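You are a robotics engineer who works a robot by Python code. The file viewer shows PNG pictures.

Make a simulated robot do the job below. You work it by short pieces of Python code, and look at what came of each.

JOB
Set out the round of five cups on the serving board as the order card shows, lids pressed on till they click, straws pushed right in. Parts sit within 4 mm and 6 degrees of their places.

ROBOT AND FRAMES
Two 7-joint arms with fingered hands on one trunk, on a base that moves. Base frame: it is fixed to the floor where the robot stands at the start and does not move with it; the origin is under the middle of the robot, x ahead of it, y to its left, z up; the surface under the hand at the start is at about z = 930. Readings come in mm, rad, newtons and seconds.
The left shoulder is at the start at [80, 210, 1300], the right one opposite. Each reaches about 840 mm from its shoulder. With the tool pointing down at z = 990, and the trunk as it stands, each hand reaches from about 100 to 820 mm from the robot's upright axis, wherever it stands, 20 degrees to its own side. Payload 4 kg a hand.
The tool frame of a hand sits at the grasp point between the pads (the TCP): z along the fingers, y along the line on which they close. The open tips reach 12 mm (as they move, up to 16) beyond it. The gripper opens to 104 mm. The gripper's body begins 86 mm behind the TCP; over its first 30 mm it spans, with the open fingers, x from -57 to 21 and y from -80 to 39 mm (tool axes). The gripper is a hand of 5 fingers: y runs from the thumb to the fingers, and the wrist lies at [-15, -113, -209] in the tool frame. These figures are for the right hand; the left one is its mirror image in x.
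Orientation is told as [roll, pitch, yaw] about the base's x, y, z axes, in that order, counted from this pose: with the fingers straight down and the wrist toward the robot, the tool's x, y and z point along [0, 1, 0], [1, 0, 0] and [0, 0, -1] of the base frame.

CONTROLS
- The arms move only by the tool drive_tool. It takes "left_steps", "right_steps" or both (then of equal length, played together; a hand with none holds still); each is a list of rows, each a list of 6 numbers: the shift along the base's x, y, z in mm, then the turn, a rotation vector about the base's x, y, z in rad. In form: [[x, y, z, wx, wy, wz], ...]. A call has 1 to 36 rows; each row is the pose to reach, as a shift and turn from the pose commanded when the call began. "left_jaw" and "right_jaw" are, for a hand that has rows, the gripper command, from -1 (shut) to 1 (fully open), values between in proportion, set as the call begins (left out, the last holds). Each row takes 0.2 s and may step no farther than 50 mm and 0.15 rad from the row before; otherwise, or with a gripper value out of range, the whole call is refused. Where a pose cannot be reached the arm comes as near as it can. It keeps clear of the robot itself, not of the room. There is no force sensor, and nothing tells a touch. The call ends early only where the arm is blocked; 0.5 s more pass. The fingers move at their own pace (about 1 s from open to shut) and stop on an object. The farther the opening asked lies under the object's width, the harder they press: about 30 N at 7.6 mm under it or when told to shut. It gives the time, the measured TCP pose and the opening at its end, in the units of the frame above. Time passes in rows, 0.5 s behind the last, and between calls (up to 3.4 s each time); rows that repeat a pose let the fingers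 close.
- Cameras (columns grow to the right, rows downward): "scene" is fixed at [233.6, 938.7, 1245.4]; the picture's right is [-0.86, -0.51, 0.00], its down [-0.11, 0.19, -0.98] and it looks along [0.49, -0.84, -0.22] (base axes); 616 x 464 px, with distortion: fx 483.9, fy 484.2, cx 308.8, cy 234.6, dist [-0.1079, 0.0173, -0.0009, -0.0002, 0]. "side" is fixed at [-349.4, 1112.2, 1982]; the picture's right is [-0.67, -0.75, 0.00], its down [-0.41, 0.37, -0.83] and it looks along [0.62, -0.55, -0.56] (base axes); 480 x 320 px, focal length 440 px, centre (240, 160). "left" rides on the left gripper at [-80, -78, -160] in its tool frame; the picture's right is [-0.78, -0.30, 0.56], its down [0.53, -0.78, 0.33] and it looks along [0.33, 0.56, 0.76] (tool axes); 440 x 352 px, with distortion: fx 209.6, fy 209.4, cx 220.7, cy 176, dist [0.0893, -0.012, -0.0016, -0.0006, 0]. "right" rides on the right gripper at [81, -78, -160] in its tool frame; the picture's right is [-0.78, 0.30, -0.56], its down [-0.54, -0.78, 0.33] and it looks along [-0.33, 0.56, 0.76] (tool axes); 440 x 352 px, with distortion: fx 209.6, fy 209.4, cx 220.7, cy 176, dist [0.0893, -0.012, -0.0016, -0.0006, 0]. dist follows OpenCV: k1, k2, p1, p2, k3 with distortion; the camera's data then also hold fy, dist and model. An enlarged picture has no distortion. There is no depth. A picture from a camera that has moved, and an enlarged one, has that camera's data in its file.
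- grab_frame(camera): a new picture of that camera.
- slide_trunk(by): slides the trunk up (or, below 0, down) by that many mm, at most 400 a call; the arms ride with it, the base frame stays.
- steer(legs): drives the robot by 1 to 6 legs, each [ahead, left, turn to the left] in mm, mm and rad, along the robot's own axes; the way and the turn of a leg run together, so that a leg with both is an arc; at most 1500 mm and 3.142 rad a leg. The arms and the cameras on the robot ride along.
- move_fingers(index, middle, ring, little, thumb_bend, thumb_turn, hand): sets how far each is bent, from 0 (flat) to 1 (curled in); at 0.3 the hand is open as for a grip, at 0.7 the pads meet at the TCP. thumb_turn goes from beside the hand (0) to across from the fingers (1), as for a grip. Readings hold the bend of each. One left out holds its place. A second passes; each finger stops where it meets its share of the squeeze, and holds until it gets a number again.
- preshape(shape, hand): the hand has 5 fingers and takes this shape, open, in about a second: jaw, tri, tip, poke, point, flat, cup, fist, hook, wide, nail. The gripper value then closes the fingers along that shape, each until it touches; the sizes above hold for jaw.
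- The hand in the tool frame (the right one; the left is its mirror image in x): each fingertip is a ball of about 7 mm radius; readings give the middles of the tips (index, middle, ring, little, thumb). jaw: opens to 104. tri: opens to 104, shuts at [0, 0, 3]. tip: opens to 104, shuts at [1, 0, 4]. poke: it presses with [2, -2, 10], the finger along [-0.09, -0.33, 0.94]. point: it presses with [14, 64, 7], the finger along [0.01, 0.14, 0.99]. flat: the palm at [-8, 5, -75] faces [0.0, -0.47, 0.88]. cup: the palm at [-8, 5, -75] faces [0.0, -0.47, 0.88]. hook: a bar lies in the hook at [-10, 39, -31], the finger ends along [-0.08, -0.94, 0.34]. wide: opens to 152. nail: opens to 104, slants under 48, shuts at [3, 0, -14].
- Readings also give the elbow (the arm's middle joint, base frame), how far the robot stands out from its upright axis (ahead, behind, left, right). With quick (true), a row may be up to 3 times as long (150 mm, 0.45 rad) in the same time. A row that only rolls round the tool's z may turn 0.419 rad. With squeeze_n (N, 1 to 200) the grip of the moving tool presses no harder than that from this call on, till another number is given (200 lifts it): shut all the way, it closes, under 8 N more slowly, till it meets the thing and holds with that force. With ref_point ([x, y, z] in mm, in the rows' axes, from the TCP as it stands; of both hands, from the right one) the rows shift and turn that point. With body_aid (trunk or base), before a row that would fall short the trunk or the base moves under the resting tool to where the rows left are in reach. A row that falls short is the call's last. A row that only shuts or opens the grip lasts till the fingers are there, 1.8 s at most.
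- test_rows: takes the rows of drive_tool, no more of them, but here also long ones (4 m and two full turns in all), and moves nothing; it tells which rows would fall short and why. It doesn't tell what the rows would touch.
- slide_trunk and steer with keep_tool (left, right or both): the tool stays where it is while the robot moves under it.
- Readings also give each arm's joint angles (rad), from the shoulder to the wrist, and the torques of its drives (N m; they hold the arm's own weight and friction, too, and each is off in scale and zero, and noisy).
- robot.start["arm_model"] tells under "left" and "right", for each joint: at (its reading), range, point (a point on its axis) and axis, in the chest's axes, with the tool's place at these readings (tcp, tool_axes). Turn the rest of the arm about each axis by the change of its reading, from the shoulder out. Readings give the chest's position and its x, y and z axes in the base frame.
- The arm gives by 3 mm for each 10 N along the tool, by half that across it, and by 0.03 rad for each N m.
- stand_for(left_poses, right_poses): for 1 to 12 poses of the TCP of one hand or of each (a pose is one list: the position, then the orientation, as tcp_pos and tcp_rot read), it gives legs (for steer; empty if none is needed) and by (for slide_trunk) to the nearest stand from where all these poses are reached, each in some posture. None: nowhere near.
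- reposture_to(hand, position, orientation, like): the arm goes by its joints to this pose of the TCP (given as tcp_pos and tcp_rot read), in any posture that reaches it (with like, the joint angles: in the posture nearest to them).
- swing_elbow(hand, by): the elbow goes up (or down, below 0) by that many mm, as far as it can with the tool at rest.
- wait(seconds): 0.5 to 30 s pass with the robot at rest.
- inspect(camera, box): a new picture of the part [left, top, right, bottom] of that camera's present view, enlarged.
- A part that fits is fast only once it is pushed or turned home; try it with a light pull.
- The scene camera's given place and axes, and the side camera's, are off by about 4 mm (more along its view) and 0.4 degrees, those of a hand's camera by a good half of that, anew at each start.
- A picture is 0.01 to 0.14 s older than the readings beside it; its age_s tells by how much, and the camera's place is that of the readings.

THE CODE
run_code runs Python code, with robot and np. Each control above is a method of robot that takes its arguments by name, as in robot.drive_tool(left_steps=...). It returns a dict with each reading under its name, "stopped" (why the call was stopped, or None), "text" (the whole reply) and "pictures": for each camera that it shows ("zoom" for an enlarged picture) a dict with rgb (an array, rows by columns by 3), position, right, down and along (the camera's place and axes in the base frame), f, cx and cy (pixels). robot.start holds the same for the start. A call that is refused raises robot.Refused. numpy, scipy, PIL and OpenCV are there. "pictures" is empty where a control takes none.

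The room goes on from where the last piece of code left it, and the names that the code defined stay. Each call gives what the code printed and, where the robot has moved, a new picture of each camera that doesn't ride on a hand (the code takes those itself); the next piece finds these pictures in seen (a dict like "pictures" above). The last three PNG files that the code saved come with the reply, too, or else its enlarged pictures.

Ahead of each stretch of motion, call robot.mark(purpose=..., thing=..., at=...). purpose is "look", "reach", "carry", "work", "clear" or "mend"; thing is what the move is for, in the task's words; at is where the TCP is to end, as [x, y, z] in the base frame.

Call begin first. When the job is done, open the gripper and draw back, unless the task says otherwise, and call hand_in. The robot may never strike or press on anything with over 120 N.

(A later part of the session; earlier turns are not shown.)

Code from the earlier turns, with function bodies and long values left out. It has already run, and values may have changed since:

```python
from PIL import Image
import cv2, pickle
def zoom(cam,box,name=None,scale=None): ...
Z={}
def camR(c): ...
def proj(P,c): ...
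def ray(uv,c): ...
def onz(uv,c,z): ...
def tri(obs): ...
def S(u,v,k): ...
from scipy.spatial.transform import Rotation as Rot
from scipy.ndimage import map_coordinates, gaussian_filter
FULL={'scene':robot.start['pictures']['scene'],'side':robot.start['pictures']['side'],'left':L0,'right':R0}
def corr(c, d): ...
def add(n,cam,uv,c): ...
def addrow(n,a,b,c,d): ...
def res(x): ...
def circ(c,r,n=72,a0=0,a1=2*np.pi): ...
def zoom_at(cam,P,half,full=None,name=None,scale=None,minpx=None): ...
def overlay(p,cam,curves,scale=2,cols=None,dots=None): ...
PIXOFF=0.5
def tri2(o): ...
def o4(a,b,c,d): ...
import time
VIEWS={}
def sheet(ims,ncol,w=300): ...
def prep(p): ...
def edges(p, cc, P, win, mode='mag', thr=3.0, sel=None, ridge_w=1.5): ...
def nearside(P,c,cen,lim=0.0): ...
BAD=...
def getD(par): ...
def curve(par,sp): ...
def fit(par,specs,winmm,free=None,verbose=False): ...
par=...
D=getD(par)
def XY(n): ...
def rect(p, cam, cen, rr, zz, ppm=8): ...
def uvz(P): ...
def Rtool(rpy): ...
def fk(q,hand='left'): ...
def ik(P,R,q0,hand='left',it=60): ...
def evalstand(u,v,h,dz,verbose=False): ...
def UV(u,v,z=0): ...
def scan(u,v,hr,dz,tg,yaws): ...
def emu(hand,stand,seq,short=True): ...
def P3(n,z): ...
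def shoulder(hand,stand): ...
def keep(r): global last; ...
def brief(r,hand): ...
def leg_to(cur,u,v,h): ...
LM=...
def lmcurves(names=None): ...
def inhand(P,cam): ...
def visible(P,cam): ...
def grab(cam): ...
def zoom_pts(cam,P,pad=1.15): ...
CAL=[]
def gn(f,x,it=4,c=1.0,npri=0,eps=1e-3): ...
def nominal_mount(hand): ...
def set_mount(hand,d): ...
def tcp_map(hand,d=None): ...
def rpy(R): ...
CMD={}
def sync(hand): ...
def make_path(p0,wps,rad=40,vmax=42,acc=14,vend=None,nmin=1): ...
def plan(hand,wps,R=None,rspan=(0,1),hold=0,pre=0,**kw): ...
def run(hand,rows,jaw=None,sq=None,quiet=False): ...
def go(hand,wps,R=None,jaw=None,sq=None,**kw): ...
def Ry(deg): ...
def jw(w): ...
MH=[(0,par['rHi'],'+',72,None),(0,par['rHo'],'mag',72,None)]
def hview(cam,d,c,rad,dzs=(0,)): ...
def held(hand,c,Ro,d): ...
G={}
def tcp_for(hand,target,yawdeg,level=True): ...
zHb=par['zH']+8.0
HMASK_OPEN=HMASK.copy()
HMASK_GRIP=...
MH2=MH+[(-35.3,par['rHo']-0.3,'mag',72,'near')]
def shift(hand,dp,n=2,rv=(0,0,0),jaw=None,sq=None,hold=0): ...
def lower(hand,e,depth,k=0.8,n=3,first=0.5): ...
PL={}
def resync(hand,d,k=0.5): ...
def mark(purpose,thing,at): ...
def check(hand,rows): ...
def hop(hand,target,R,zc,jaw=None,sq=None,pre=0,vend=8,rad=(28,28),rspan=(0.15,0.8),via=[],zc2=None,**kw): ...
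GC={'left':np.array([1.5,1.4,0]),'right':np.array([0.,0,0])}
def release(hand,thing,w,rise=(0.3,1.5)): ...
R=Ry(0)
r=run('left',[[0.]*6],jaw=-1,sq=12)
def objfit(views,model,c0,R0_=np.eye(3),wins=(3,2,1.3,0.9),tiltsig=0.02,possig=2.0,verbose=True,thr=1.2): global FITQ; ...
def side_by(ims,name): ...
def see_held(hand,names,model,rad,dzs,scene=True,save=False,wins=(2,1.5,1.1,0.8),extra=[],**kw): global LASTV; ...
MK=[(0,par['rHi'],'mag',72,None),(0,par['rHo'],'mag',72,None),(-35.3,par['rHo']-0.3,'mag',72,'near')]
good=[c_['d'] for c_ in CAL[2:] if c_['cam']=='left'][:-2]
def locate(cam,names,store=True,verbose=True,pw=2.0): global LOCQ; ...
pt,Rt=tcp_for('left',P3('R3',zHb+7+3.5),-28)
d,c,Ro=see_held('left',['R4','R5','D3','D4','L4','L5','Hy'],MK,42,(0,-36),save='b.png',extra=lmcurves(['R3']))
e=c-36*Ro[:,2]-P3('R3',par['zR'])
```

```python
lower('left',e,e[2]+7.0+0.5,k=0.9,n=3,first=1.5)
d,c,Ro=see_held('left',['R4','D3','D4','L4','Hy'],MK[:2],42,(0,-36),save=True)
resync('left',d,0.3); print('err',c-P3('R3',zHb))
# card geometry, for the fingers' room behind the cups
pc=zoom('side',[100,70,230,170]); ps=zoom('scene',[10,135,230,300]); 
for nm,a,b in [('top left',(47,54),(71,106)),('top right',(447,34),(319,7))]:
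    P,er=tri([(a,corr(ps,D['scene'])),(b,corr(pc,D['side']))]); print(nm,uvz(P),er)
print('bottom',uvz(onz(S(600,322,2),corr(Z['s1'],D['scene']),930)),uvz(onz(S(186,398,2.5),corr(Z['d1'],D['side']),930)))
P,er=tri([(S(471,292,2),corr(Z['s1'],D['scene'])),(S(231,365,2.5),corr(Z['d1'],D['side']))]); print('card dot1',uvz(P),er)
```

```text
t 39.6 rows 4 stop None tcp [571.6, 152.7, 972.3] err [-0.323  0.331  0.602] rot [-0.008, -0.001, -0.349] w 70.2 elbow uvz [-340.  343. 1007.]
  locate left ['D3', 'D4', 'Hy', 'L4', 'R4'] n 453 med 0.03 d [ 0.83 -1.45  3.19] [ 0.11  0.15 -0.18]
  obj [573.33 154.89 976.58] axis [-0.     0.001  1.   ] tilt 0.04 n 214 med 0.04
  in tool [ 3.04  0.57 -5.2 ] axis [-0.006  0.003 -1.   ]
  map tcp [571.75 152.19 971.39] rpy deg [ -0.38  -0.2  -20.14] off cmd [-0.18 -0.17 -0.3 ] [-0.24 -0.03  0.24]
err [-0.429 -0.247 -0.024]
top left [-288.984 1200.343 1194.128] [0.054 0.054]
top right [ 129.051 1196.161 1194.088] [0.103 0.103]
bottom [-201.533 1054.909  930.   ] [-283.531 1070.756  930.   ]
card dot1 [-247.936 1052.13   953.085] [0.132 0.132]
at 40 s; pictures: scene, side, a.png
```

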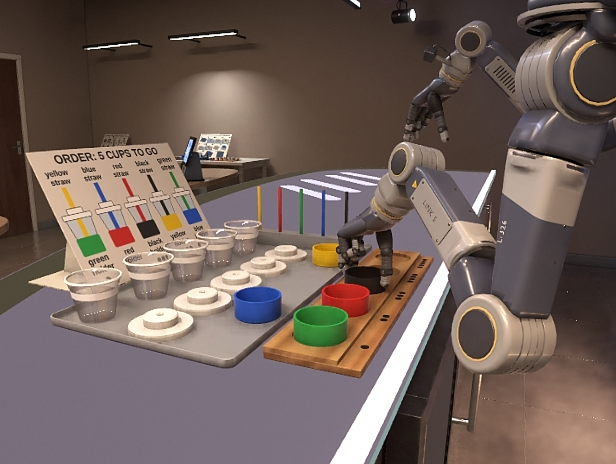

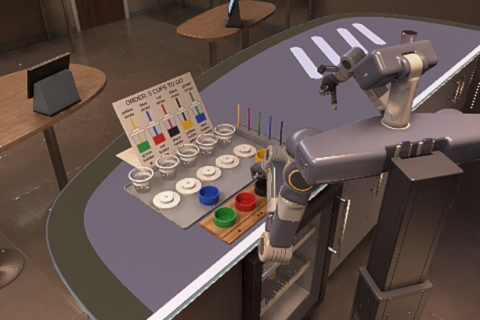

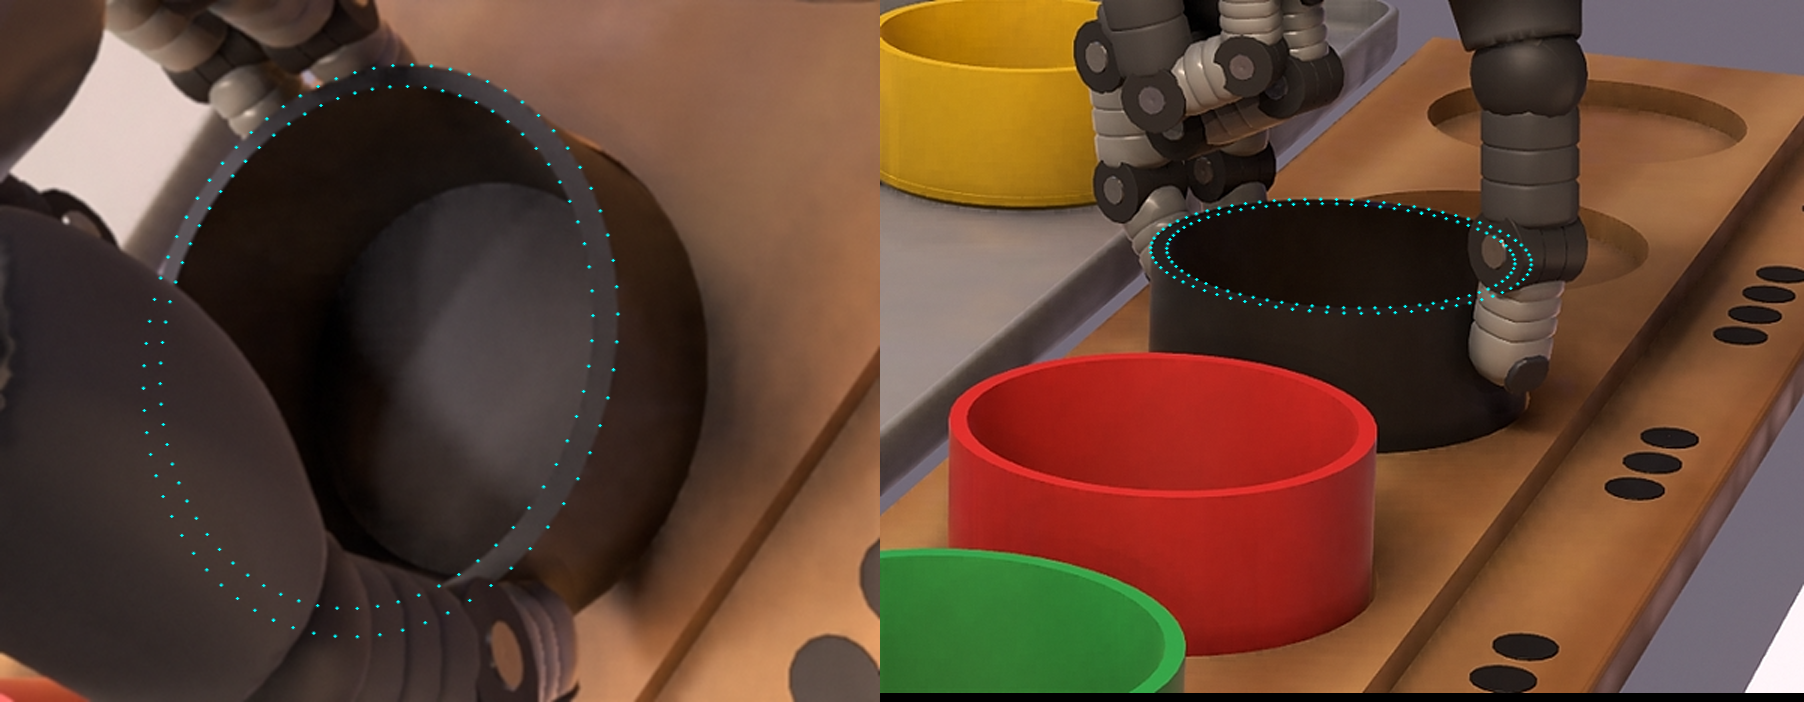

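```python
PL['H3']=c.copy()
R=Ry(-12); pt=P3('C3',1022)-R@np.array([1.0,1.5,0])
r=release('left','black holder',104); assert r['left_fingertips'][0][1]>50
mark('reach','cup for place 3',pt-[0,0,25])
p0=CMD['left'][0]
rows=plan('left',[[p0[0],p0[1],1030],[pt[0],pt[1],1052],pt],R,rspan=(0.15,0.8),rad=[35,25],vend=8); check('left',rows); r=run('left',rows); print(r['left_joint angles'])
HMASK=HMASK_OPEN
d=locate('left',['L4','L5','Hy','C4','C5','L3']); resync('left',d,0.7)
v=hview('left',d,P3('C3',par['zC']),62,(0,-50,30)); grab('scene'); vs=hview('scene',D['scene'],P3('C3',1010),70,(-30,50))
side_by([overlay(v,None,lmcurves(['C3']),2),overlay(vs,None,lmcurves(['C3']),1.5)],'a.png')
```

```text
t 49.3 rows 15 stop None tcp [925.8, 252.6, 1020.4] err [ 1.236  1.048 -1.6  ] rot [-0.002, 0.004, -0.082] w 98.9 elbow uvz [-294.  568. 1183.]
[0.543, 1.225, -0.642, 0.56, 0.487, -1.049, 0.201]
  locate left ['C4', 'C5', 'L3'] n 118 med 0.07 d [ 0.33 -1.96  4.01] [ 0.09  0.1  -0.17]
  map tcp [ 925.24  253.31 1019.88] rpy deg [-0.18  0.11 -4.82] off cmd [ 0.68  1.76 -2.12] [-0.17  0.12 -0.23]
at 49 s; pictures: scene, side, a.png
```

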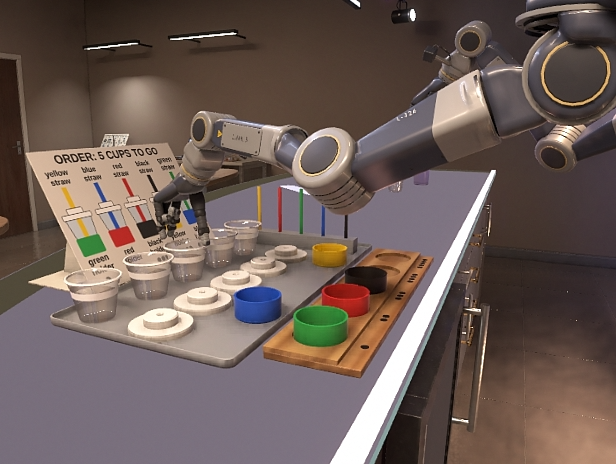

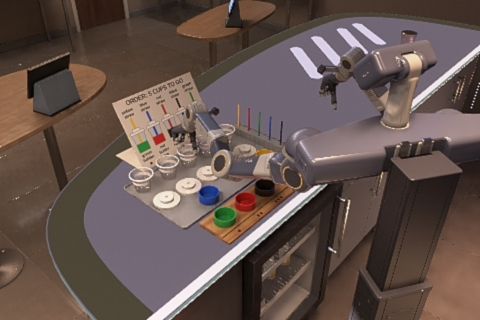

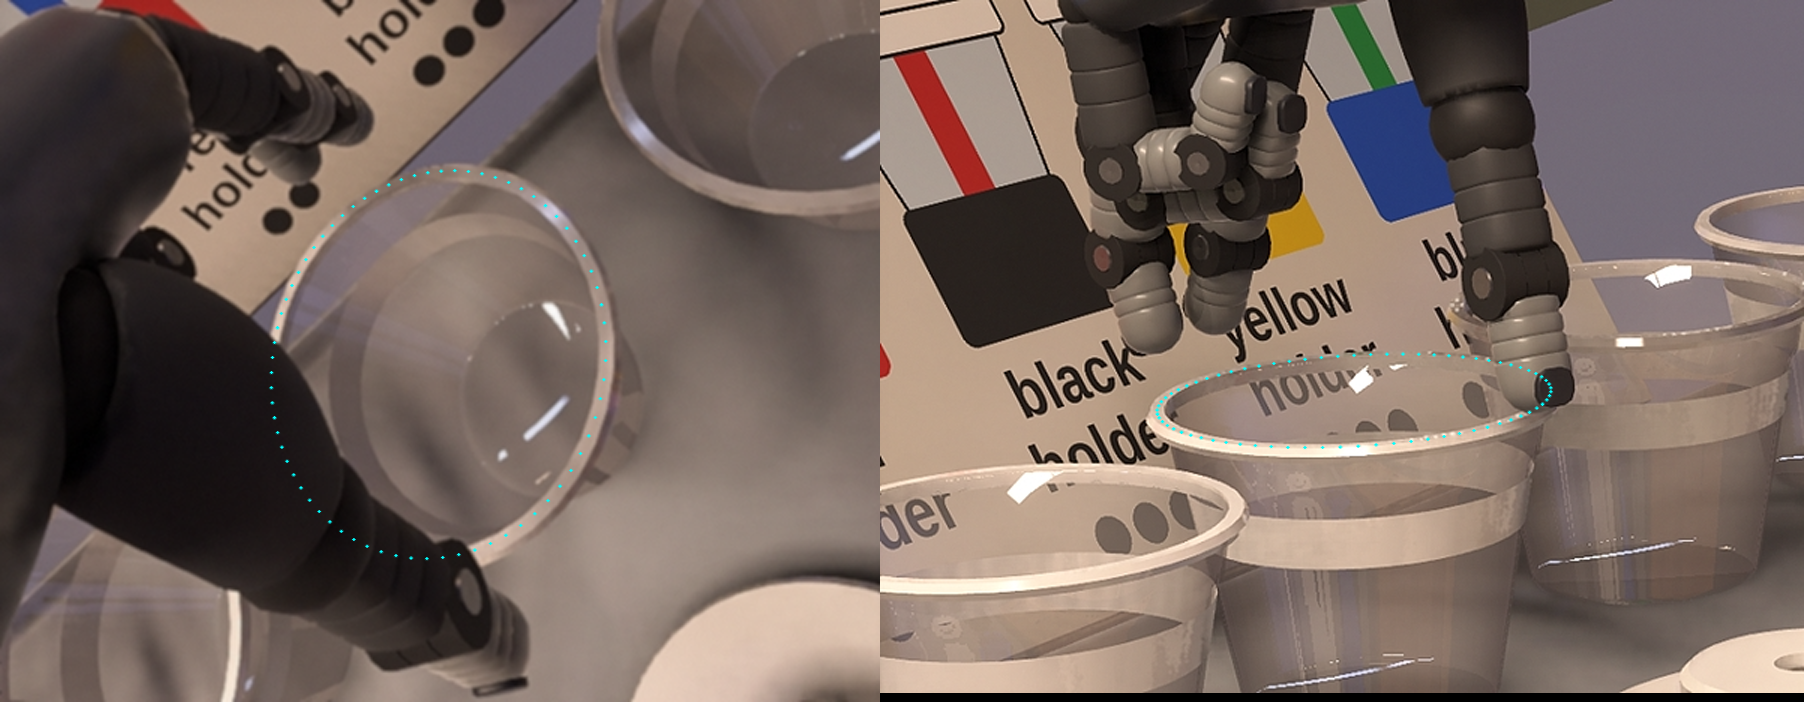

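```python
VC3=[(v,'left'),(vs,None)]
R=Ry(-12); pt=P3('C3',997.0)-R@np.array([0.8,1.5,0])
go('left',[pt],R,acc=8,rspan=(0,0.6))
r=run('left',[[0.]*6],jaw=-1,sq=8); print(r['left_fingertips'])
HMASK=HMASK_GRIP
MC=[(0,par['rC'],'ridge',96,None)]
G['left']=(np.array([0.8,1.5,-7.2]),np.array([0,0,-1.]))
d,c,Ro=see_held('left',['L3','L4','C4','C5'],MC,50,(0,-72,15),save='a.png'); resync('left',d); print('moved',c-P3('C3',par['zC']))
```

```text
t 50.6 rows 4 stop None tcp [925.5, 250.5, 998.1] err [ 0.92  -1.252  1.1  ] rot [-0.005, 0.004, -0.079] w 98.9 elbow uvz [-291.  567. 1180.]
t 51.7 rows 1 stop None tcp [925.3, 250.3, 998.1] err [ 0.72  -1.452  1.1  ] rot [-0.005, 0.006, -0.079] w 82.9 elbow uvz [-291.  567. 1180.]
[[-9.2, 53.1, 4.2], [8.6, 46.4, 3.6], [24.8, -7.9, -54.9], [36.8, -8.8, -62.0], [0.5, -51.5, 2.4]]
  locate left ['C4'] n 63 med 0.05 d [ 0.25 -0.74  3.31] [ 0.06  0.14 -0.11]
  obj [ 927.98  250.62 1004.88] axis [-0.016  0.009  1.   ] tilt 1.06 n 98 med 0.21
  in tool [ 0.06  2.62 -6.17] axis [ 0.003 -0.022 -1.   ]
  map tcp [925.33 250.74 998.72] rpy deg [-0.26  0.28 -4.4 ] off cmd [ 0.75 -1.01  1.72] [-0.23  0.3   0.18]
moved [ 1.842 -1.804  0.671]
at 52 s; pictures: scene, side, a.png
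```

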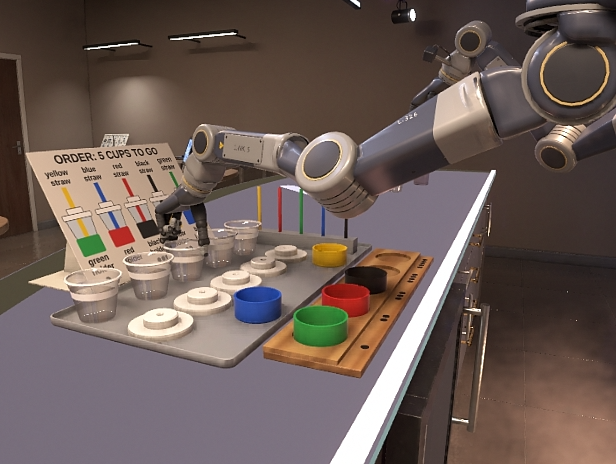

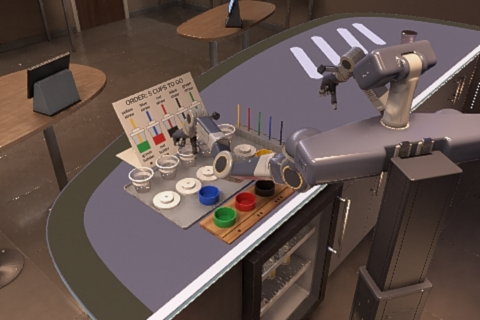

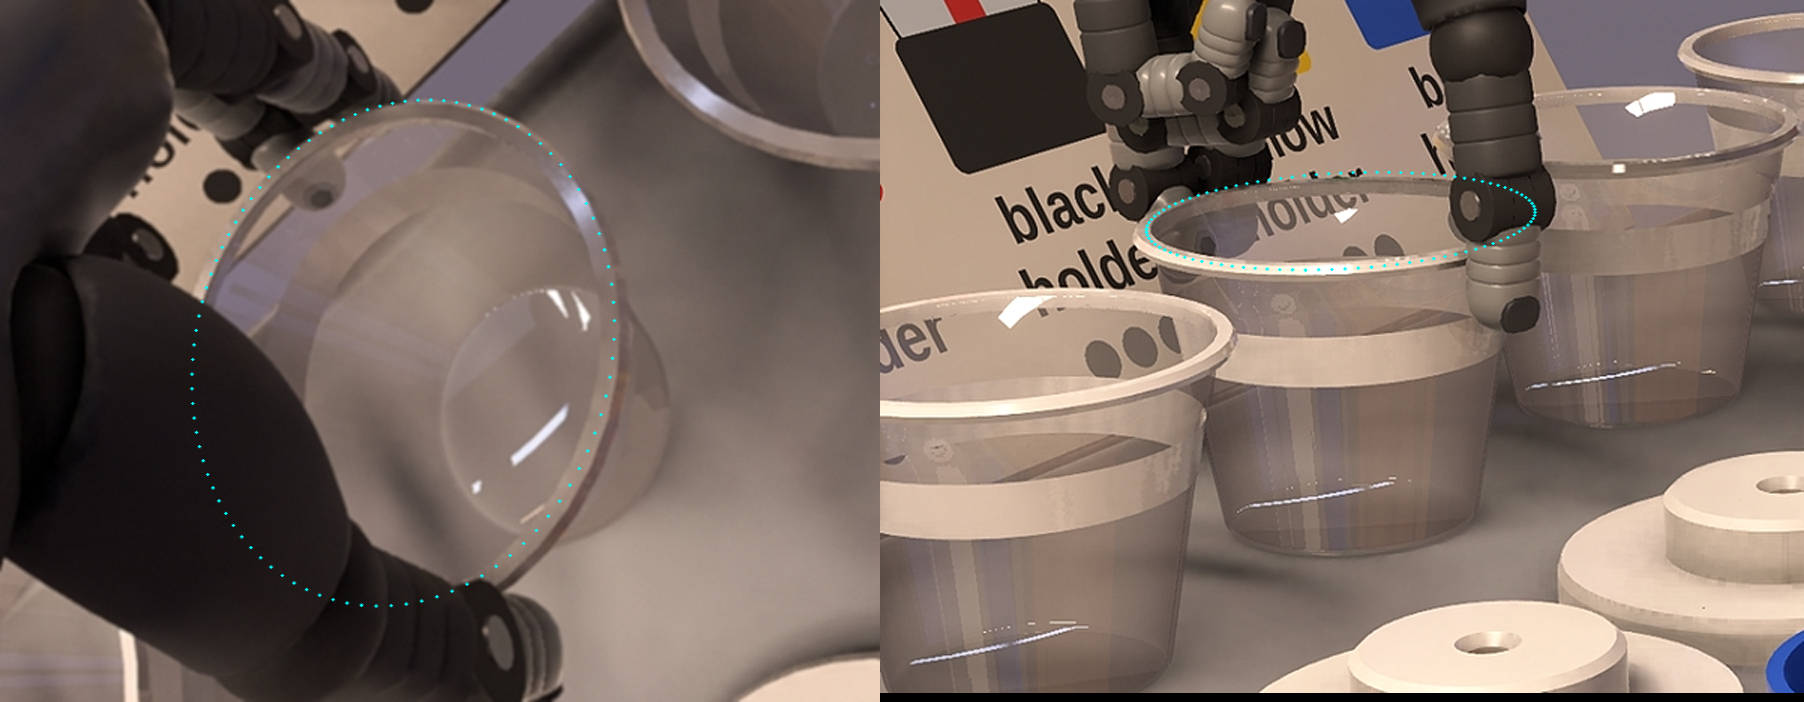

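```python
for i in (1,2,3):
    par[f'xP{i}'],par[f'yP{i}']=PL[f'H{i}'][:2]; LM[f'P{i}']=[('zP','rHi','mag',72),('zP','rHo','mag',72)]
par['zP']=976.6
G['left']=(np.array([0.3,2.4,-6.0]),np.array([0,0,-1.]))
zCb=par['zC']+11.0
pt,Rt=tcp_for('left',np.r_[PL['H3'][:2],zCb+39],-28)
mark('carry','cup for place 3',pt-[0,0,39])
p0=CMD['left'][0]
rows=plan('left',[[p0[0],p0[1],1056],[pt[0],pt[1],1058],pt],Rt,rspan=(0.15,0.85),rad=[32,10],vend=8,acc=11,vmax=40); check('left',rows); r=run('left',rows); print(r['left_fingertips'])
d,c,Ro=see_held('left',['R4','D3','D4','L4','Hy'],MC,50,(0,-80,15),save='a.png',wins=(3,2,1.5,1)); resync('left',d)
print('err',c-np.r_[PL['H3'][:2],zCb],'bottom',c-71.6*Ro[:,2]-PL['H3'])
```

```text
t 55.9 rows 15 stop None tcp [572.3, 154.1, 1050.0] err [ 1.321 -1.356  1.791] rot [0.005, -0.001, -0.358] w 76.7 elbow uvz [-345.  436. 1042.]
[[-9.1, 49.8, 3.2], [9.3, 44.3, 4.1], [25.1, -4.0, -66.1], [37.2, -5.8, -70.0], [-0.3, -44.1, 3.1]]
  locate left ['D3', 'D4', 'Hy', 'L4', 'R4'] n 451 med 0.03 d [ 0.34 -1.08  3.11] [ 0.04  0.15 -0.19]
  obj [ 574.56  154.04 1054.69] axis [-0.012  0.026  1.   ] tilt 1.66 n 72 med 0.32
  in tool [ 0.94  2.55 -5.52] axis [ 0.025 -0.019 -1.   ]
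  map tcp [ 571.85  154.07 1049.16] rpy deg [  0.27  -0.08 -20.44] off cmd [ 0.88 -1.38  0.95] [ 0.22 -0.17  0.15]
err [ 1.228 -0.849 39.485] bottom [ 2.105 -2.724  6.547]
at 56 s; pictures: scene, side, a.png
```

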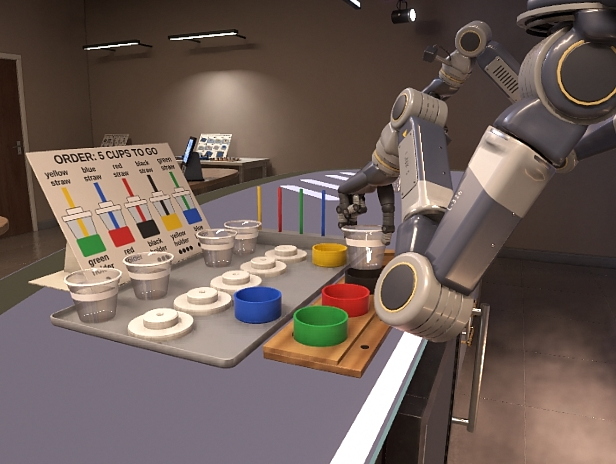

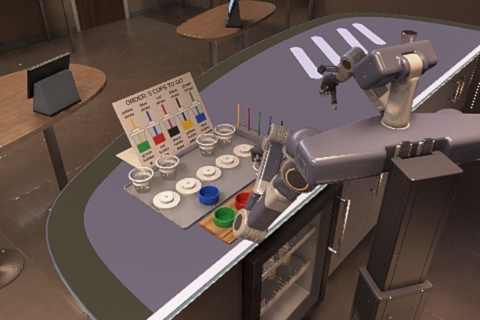

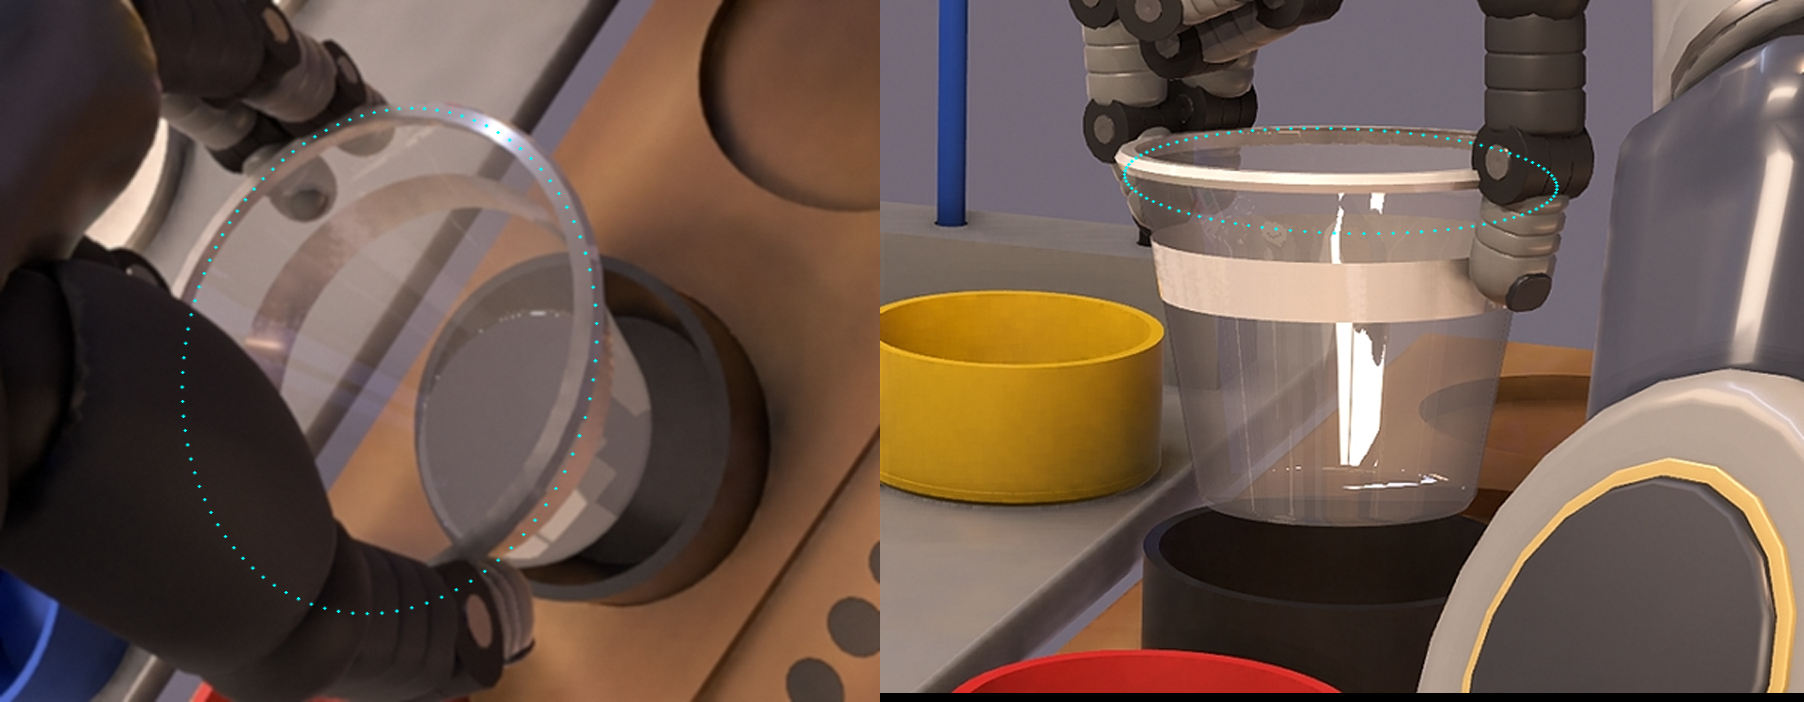

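```python
def fit_ring(views,dz,r,mode,side,wins=(1.5,1.0,0.7)):
    x=np.array([dz,r],float)
    for w in wins:
        ms=[]
        for p,cen,cam in views:
            C=circ(cen+[0,0,x[0]],x[1],96); sel=np.ones(96,bool)
            if side=='near': sel&=nearside(C,p,C.mean(0),0.15)
            if side=='far': sel&=~nearside(C,p,C.mean(0),-0.2)
            ppm=p['f']/((C.mean(0)-p['position'])@camR(p)[2]); i,M,N=edges(p,p,C,max(w*ppm,1.5),mode,2,sel,ridge_w=ppm); ms.append((p,cen,i,M,N,ppm))
        f=lambda x: np.concatenate([np.sum((proj(circ(cen+[0,0,x[0]],x[1],96)[i],p)-M)*N,1)/ppm/0.3 for p,cen,i,M,N,ppm in ms if len(i)])
        x,rr=gn(f,x,3,1)
    return x.round(2),len(rr),round(float(np.median(np.abs(rr))*0.3),2)
cvw=[(corr(VIEWS[k],D0),P3(f'C{k[2]}',par['zC']),None) for k in VIEWS if k[1]=='C' and k not in BAD for D0 in [getD(par)[k[0]]]]
for a in [(-17.8,38.2,'mag','near'),(-29.8,36.2,'mag','near'),(-17.8,38.2,'mag','far'),(-29.8,36.2,'mag','far'),(-71.4,28.5,'mag','near'),(0.5,42,'+','near'),(-2,46,'-','near'),(0,45,'-','far')]:
    print(a,fit_ring(cvw,*a))
```

```text
(-17.8, 38.2, 'mag', 'near') (array([-17.67,  38.81]), 692, 0.11)
(-29.8, 36.2, 'mag', 'near') (array([-29.71,  36.71]), 692, 0.12)
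(-17.8, 38.2, 'mag', 'far') (array([-17.74,  38.39]), 606, 0.13)
(-29.8, 36.2, 'mag', 'far') (array([-29.62,  35.86]), 564, 0.1)
(-71.4, 28.5, 'mag', 'near') (array([-71.83,  28.03]), 701, 0.19)
(0.5, 42, '+', 'near') (array([ 0.29, 42.  ]), 709, 0.08)
(-2, 46, '-', 'near') (array([-1.4 , 46.52]), 628, 0.12)
(0, 45, '-', 'far') (array([ 0.35, 44.91]), 635, 0.09)
at 56 s; pictures: none, as the robot has not moved
```

```python
MC=[(0.29,42.0,'mag',72,'near'),(-1.4,46.5,'mag',72,'near'),(0.35,44.9,'mag',72,'far'),(-17.67,38.8,'mag',72,'near'),(-29.7,36.7,'mag',72,'near'),(-17.74,38.4,'mag',72,'far'),(-29.6,35.9,'mag',72,'far'),(-71.8,28.0,'mag',72,'near')]
def score(views,model,c,Ro):
    s=0
    for p,cam in views:
        g=prep(p)
        if '_e' not in p:
            e_=np.sqrt(sum(cv2.Sobel(g[...,i],cv2.CV_64F,1,0)**2+cv2.Sobel(g[...,i],cv2.CV_64F,0,1)**2 for i in range(3)))/8; p['_e']=gaussian_filter(np.minimum(e_,10),1.2)
        for dz,r,mode,n,side in model:
            C=c+circ([0,0,dz],r,n)@Ro.T; sel=np.ones(n,bool)
            if side=='near': sel&=nearside(C,p,C.mean(0),0.35)
            if side=='far': sel&=~nearside(C,p,C.mean(0),-0.2)
            uv=proj(C[sel],p)-PIXOFF; s+=map_coordinates(p['_e'],[uv[:,1],uv[:,0]],order=1).sum()
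    return s
def multifit(views,model,c0,Ro0,dzs=(0,3),tilts=((0,0),(.06,0),(-.06,0),(0,.06),(0,-.06)),**kw):
    best=[]
    for dz in dzs:
        for t in tilts:
            c,Ro,cv_=objfit(views,model,c0+[0,0,dz],Rot.from_rotvec([*t,0]).as_matrix()@Ro0,wins=(3,2.2,1.5,1.0),tiltsig=0.06,possig=4,verbose=False)
            best.append((score(views,model,c,Ro),FITQ,c,Ro))
    best.sort(key=lambda b:-b[0]); print('  scores',[(int(b[0]),round(b[1],2)) for b in best[:5]])
    return objfit(views,model,best[0][2],best[0][3],wins=(1.2,0.9,0.7),tiltsig=0.06,possig=4)
c,Ro,cv_=multifit(LASTV,MC,c,np.eye(3),dzs=(2,5),tilts=((0,0),(.08,0),(.14,0),(.08,.05),(.08,-.05)))
side_by([overlay(LASTV[0][0],None,cv_,2),overlay(LASTV[1][0],None,cv_,1.5)],'a.png')
held('left',c,Ro,d); print('err',c-np.r_[PL['H3'][:2],zCb],'bottom',c-71.6*Ro[:,2]-PL['H3'])
```

```text
scores [(2979, np.float64(0.23)), (2898, np.float64(0.19)), (2560, np.float64(0.38)), (2311, np.float64(0.31)), (2269, np.float64(0.3))]
  obj [ 575.68  153.54 1060.17] axis [ 0.064 -0.082  0.995] tilt 5.99 n 334 med 0.18
  in tool [  0.89   3.79 -11.  ] axis [-0.05   0.09  -0.995]
err [ 2.352 -1.349 44.965] bottom [-2.227  4.55  12.388]
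at 56 s; pictures: a.png
```

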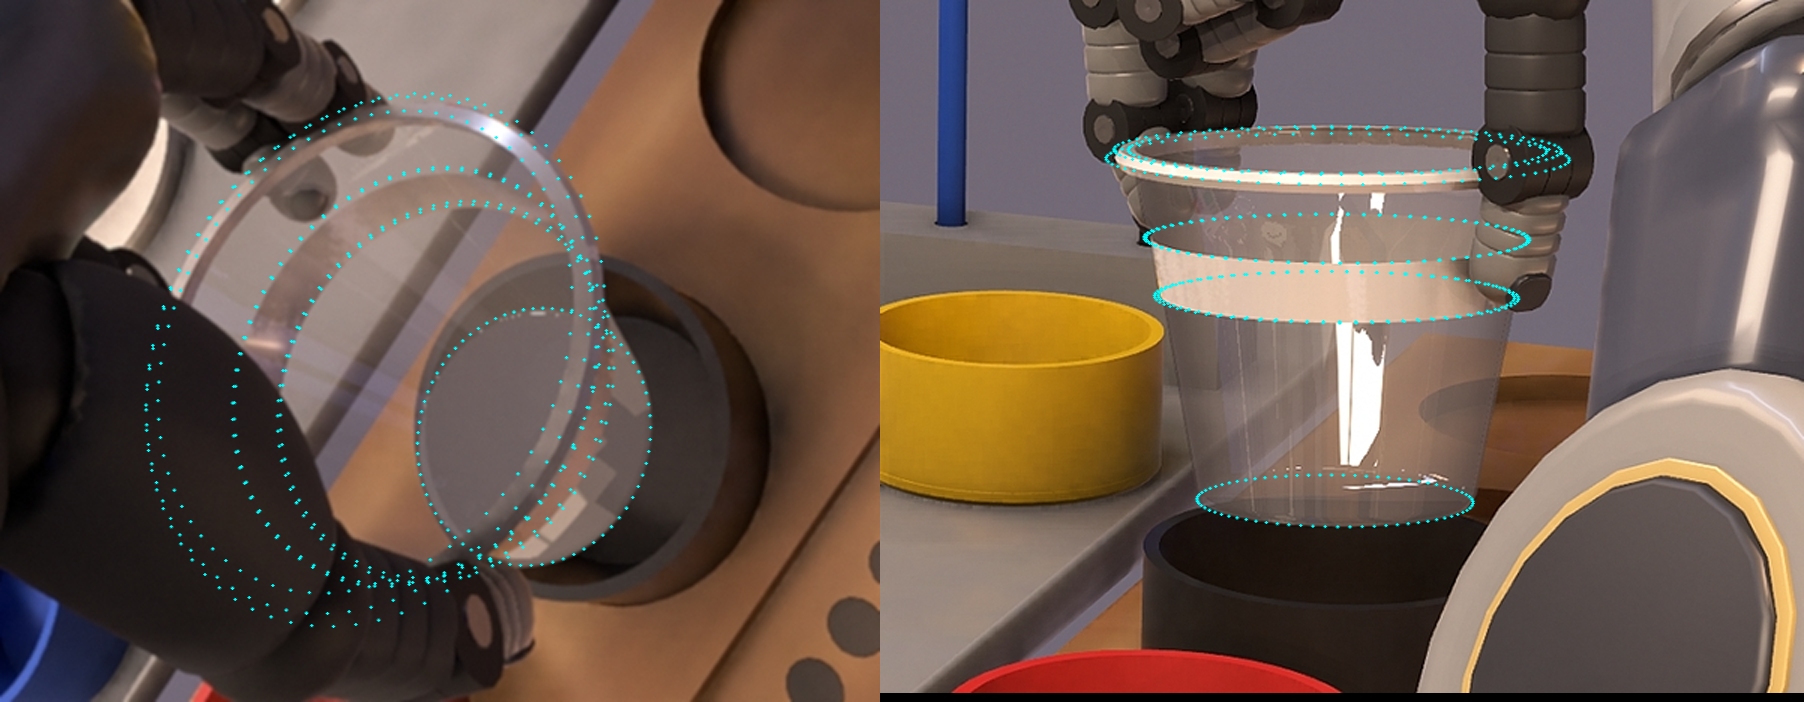

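```python
def inliers(views,model,c,Ro):
    s=0
    for p,cam in views:
        for dz,r,mode,n,side in model:
            C=c+circ([0,0,dz],r,n)@Ro.T; sel=np.ones(n,bool) if cam is None else visible(C,cam)
            if side=='near': sel&=nearside(C,p,C.mean(0),0.35)
            if side=='far': sel&=~nearside(C,p,C.mean(0),-0.2)
            ppm=p['f']/((C.mean(0)-p['position'])@camR(p)[2]); i,M,N=edges(p,p,C,max(0.8*ppm,1.5),mode,1.2,sel,ridge_w=ppm)
            if len(i): s+=np.exp(-0.5*(np.sum((proj(C[i],p)-M)*N,1)/ppm/0.3)**2).sum()
    return s
rng=np.random.default_rng(0)
def multifit(views,model,c0,Ro0,sp=2.0,st=0.04,n=10,rounds=2):
    best=(inliers(views,model,c0,Ro0),c0,Ro0)
    for rd in range(rounds):
        _,cb,Rb=best; sc=[]
        for k in range(n):
            s=0 if k==0 else (1 if rd==0 else 0.6)
            c,Ro,_=objfit(views,model,cb+rng.normal(0,sp,3)*s,Rot.from_rotvec([*(rng.normal(0,st,2)*s),0]).as_matrix()@Rb,wins=(2.5,1.6,1.0) if rd==0 else (1.5,1.0,0.8),tiltsig=0.1,possig=6,verbose=False)
            v_=inliers(views,model,c,Ro); sc.append(int(v_))
            if v_>best[0]: best=(v_,c,Ro)
        print('  scores',sorted(sc)[::-1][:6])
    return objfit(views,model,best[1],best[2],wins=(0.9,0.7),tiltsig=0.1,possig=6)
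t0=time.time()
c,Ro,cv_=multifit(LASTV,MC,c,Ro,st=0.02); print(time.time()-t0)
side_by([overlay(LASTV[0][0],None,cv_,2),overlay(LASTV[1][0],None,cv_,1.5)],'a.png')
held('left',c,Ro,d); print('err',c-np.r_[PL['H3'][:2],zCb],'bottom',c-71.6*Ro[:,2]-PL['H3'])
```

```text
scores [230, 230, 229, 220, 212, 206]
  scores [230, 229, 225, 224, 215, 199]
  obj [ 575.72  153.46 1060.16] axis [ 0.064 -0.082  0.995] tilt 5.99 n 330 med 0.19
18.39316177368164
  in tool [  0.83   3.85 -10.99] axis [-0.05   0.09  -0.995]
err [ 2.389 -1.432 44.947] bottom [-2.197  4.46  12.37 ]
at 56 s; pictures: a.png
```

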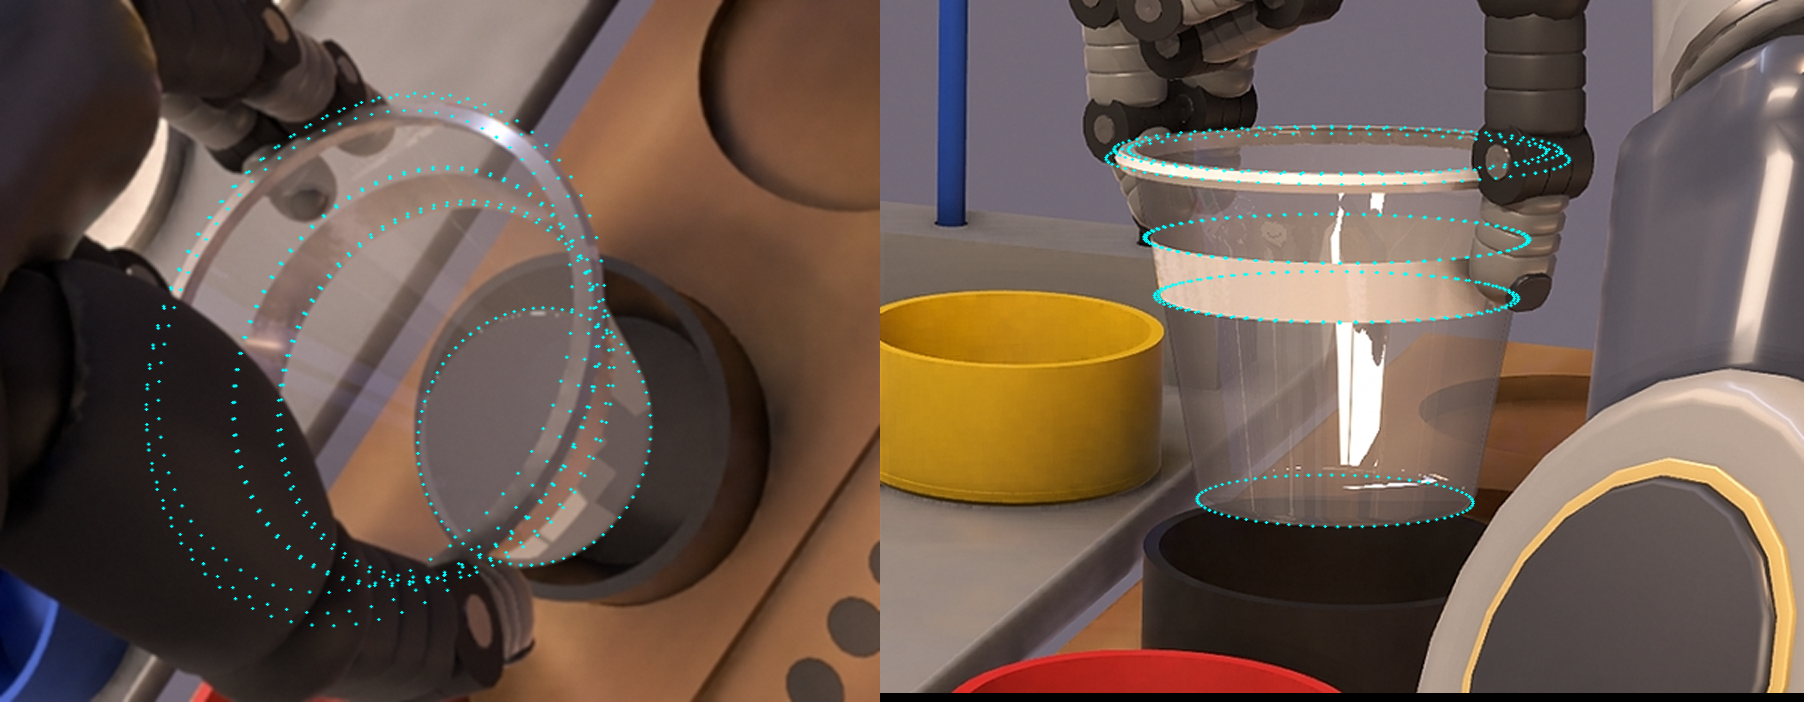

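```python
G['left']=(np.array([0.8,3.0,-11.0]),G['left'][1])
pt,Rt=tcp_for('left',np.r_[PL['H3'][:2],zCb+1.0],-28)
rows=plan('left',[pt+[0,0,30],pt],Rt,rspan=(0,0.5),rad=10,acc=6,vend=4); check('left',rows); r=run('left',rows); print(r['left_fingertips'])
d,c,Ro=see_held('left',['R4','D3','D4','L4','Hy'],MC,50,(0,-60,15),save='a.png',wins=(2,1.5,1)); resync('left',d)
print('err',c-np.r_[PL['H3'][:2],zCb],'bottom',c-71.6*Ro[:,2]-PL['H3'])
```

```text
t 57.3 rows 6 stop None tcp [570.8, 154.0, 1006.1] err [-0.182 -0.327  1.063] rot [-0.051, -0.087, -0.355] w 77.9 elbow uvz [-341.  337. 1008.]
[[-8.4, 50.9, 4.3], [9.3, 44.3, 4.1], [25.1, -4.0, -66.1], [37.2, -5.8, -70.0], [-0.3, -44.1, 3.1]]
  locate left ['D3', 'D4', 'Hy', 'L4', 'R4'] n 451 med 0.03 d [-0.05 -0.57  3.52] [ 0.    0.11 -0.17]
  obj [ 572.51  155.09 1016.65] axis [0.003 0.    1.   ] tilt 0.14 n 314 med 0.14
  in tool [  0.86   2.56 -11.56] axis [-0.048  0.092 -0.995]
  map tcp [ 570.59  154.28 1004.96] rpy deg [ -2.81  -5.13 -20.39] off cmd [-0.39 -0.04 -0.08] [0.08 0.01 0.07]
err [-0.818  0.194  1.439] bottom [ -0.997   0.185 -31.529]
at 57 s; pictures: scene, side, a.png
```

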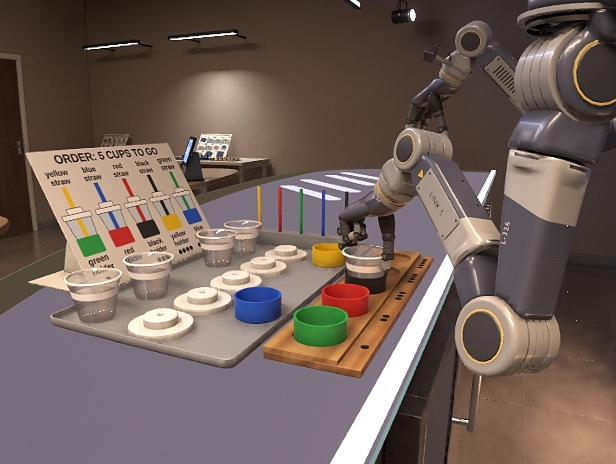

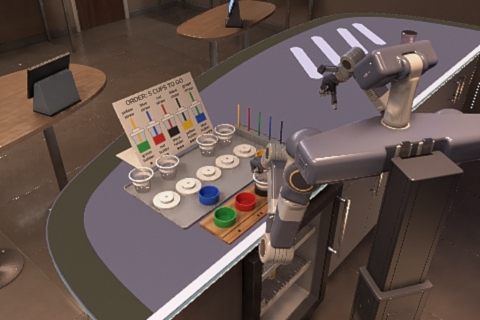

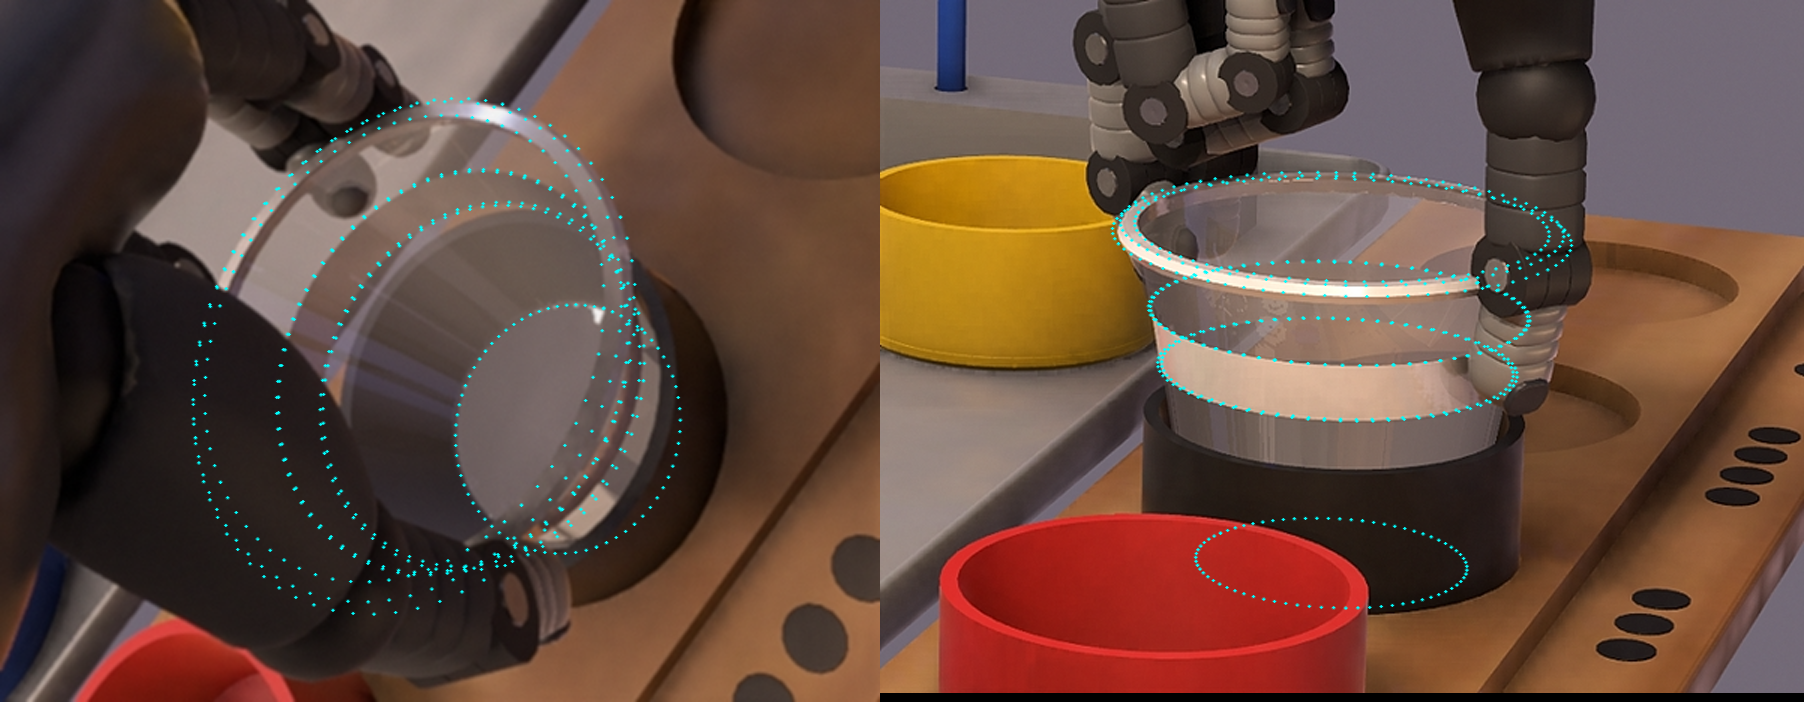

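```python
shift('left',[0.8,-0.1,-1.7],1)
r=release('left','cup in place 3',104,rise=(0.1,0.4,2)); print(r['left_fingertips']); assert r['left_fingertips'][0][1]>55
HMASK=HMASK_OPEN
def see_obj(hand,names,model,c0,rad,dzs,save='a.png',scene=True,multi=False,**kw):
    global LASTV
    vw=[];d=None
    if hand: d=locate(hand,names); vw.append((hview(hand,d,c0,rad,dzs),hand))
    if scene: grab('scene'); vw.append((hview('scene',D['scene'],c0,rad+3,dzs),None))
    LASTV=vw
    c,Ro,cv_=objfit(vw,model,np.array(c0,float),**{'wins':(2,1.5,1.1,0.8),**kw})
    if save: side_by([overlay(p,None,cv_,2 if cam else 1.5) for p,cam in vw],save)
    return d,c,Ro
d,c,Ro=see_obj('left',['R4','D3','D4','L4','Hy'],MC[:-1],np.r_[PL['H3'][:2],zCb],50,(0,-40,15)); resync('left',d)
print('cup - holder',c-np.r_[PL['H3'][:2],zCb])
```

```text
t 57.8 rows 1 stop None tcp [571.1, 154.2, 1005.6] err [-0.487 -0.006  2.301] rot [-0.049, -0.088, -0.356] w 77.8 elbow uvz [-341.  337. 1008.]
[[-9.4, 57.6, 3.1], [8.9, 59.1, 4.5], [24.8, -6.5, -55.1], [35.6, -9.5, -61.3], [0.0, -60.2, 0.9]]
  locate left ['D3', 'D4', 'Hy', 'L4', 'R4'] n 451 med 0.03 d [ 0.06 -0.58  3.4 ] [-0.    0.07 -0.16]
  obj [ 572.17  155.53 1016.34] axis [-0.003 -0.001  1.   ] tilt 0.15 n 283 med 0.08
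  map tcp [ 570.62  154.24 1005.53] rpy deg [ -2.79  -5.13 -20.44] off cmd [-0.96  0.04  0.23] [ 0.05 -0.01 -0.01]
cup - holder [-1.162  0.634  1.135]
at 60 s; pictures: scene, side, a.png
```

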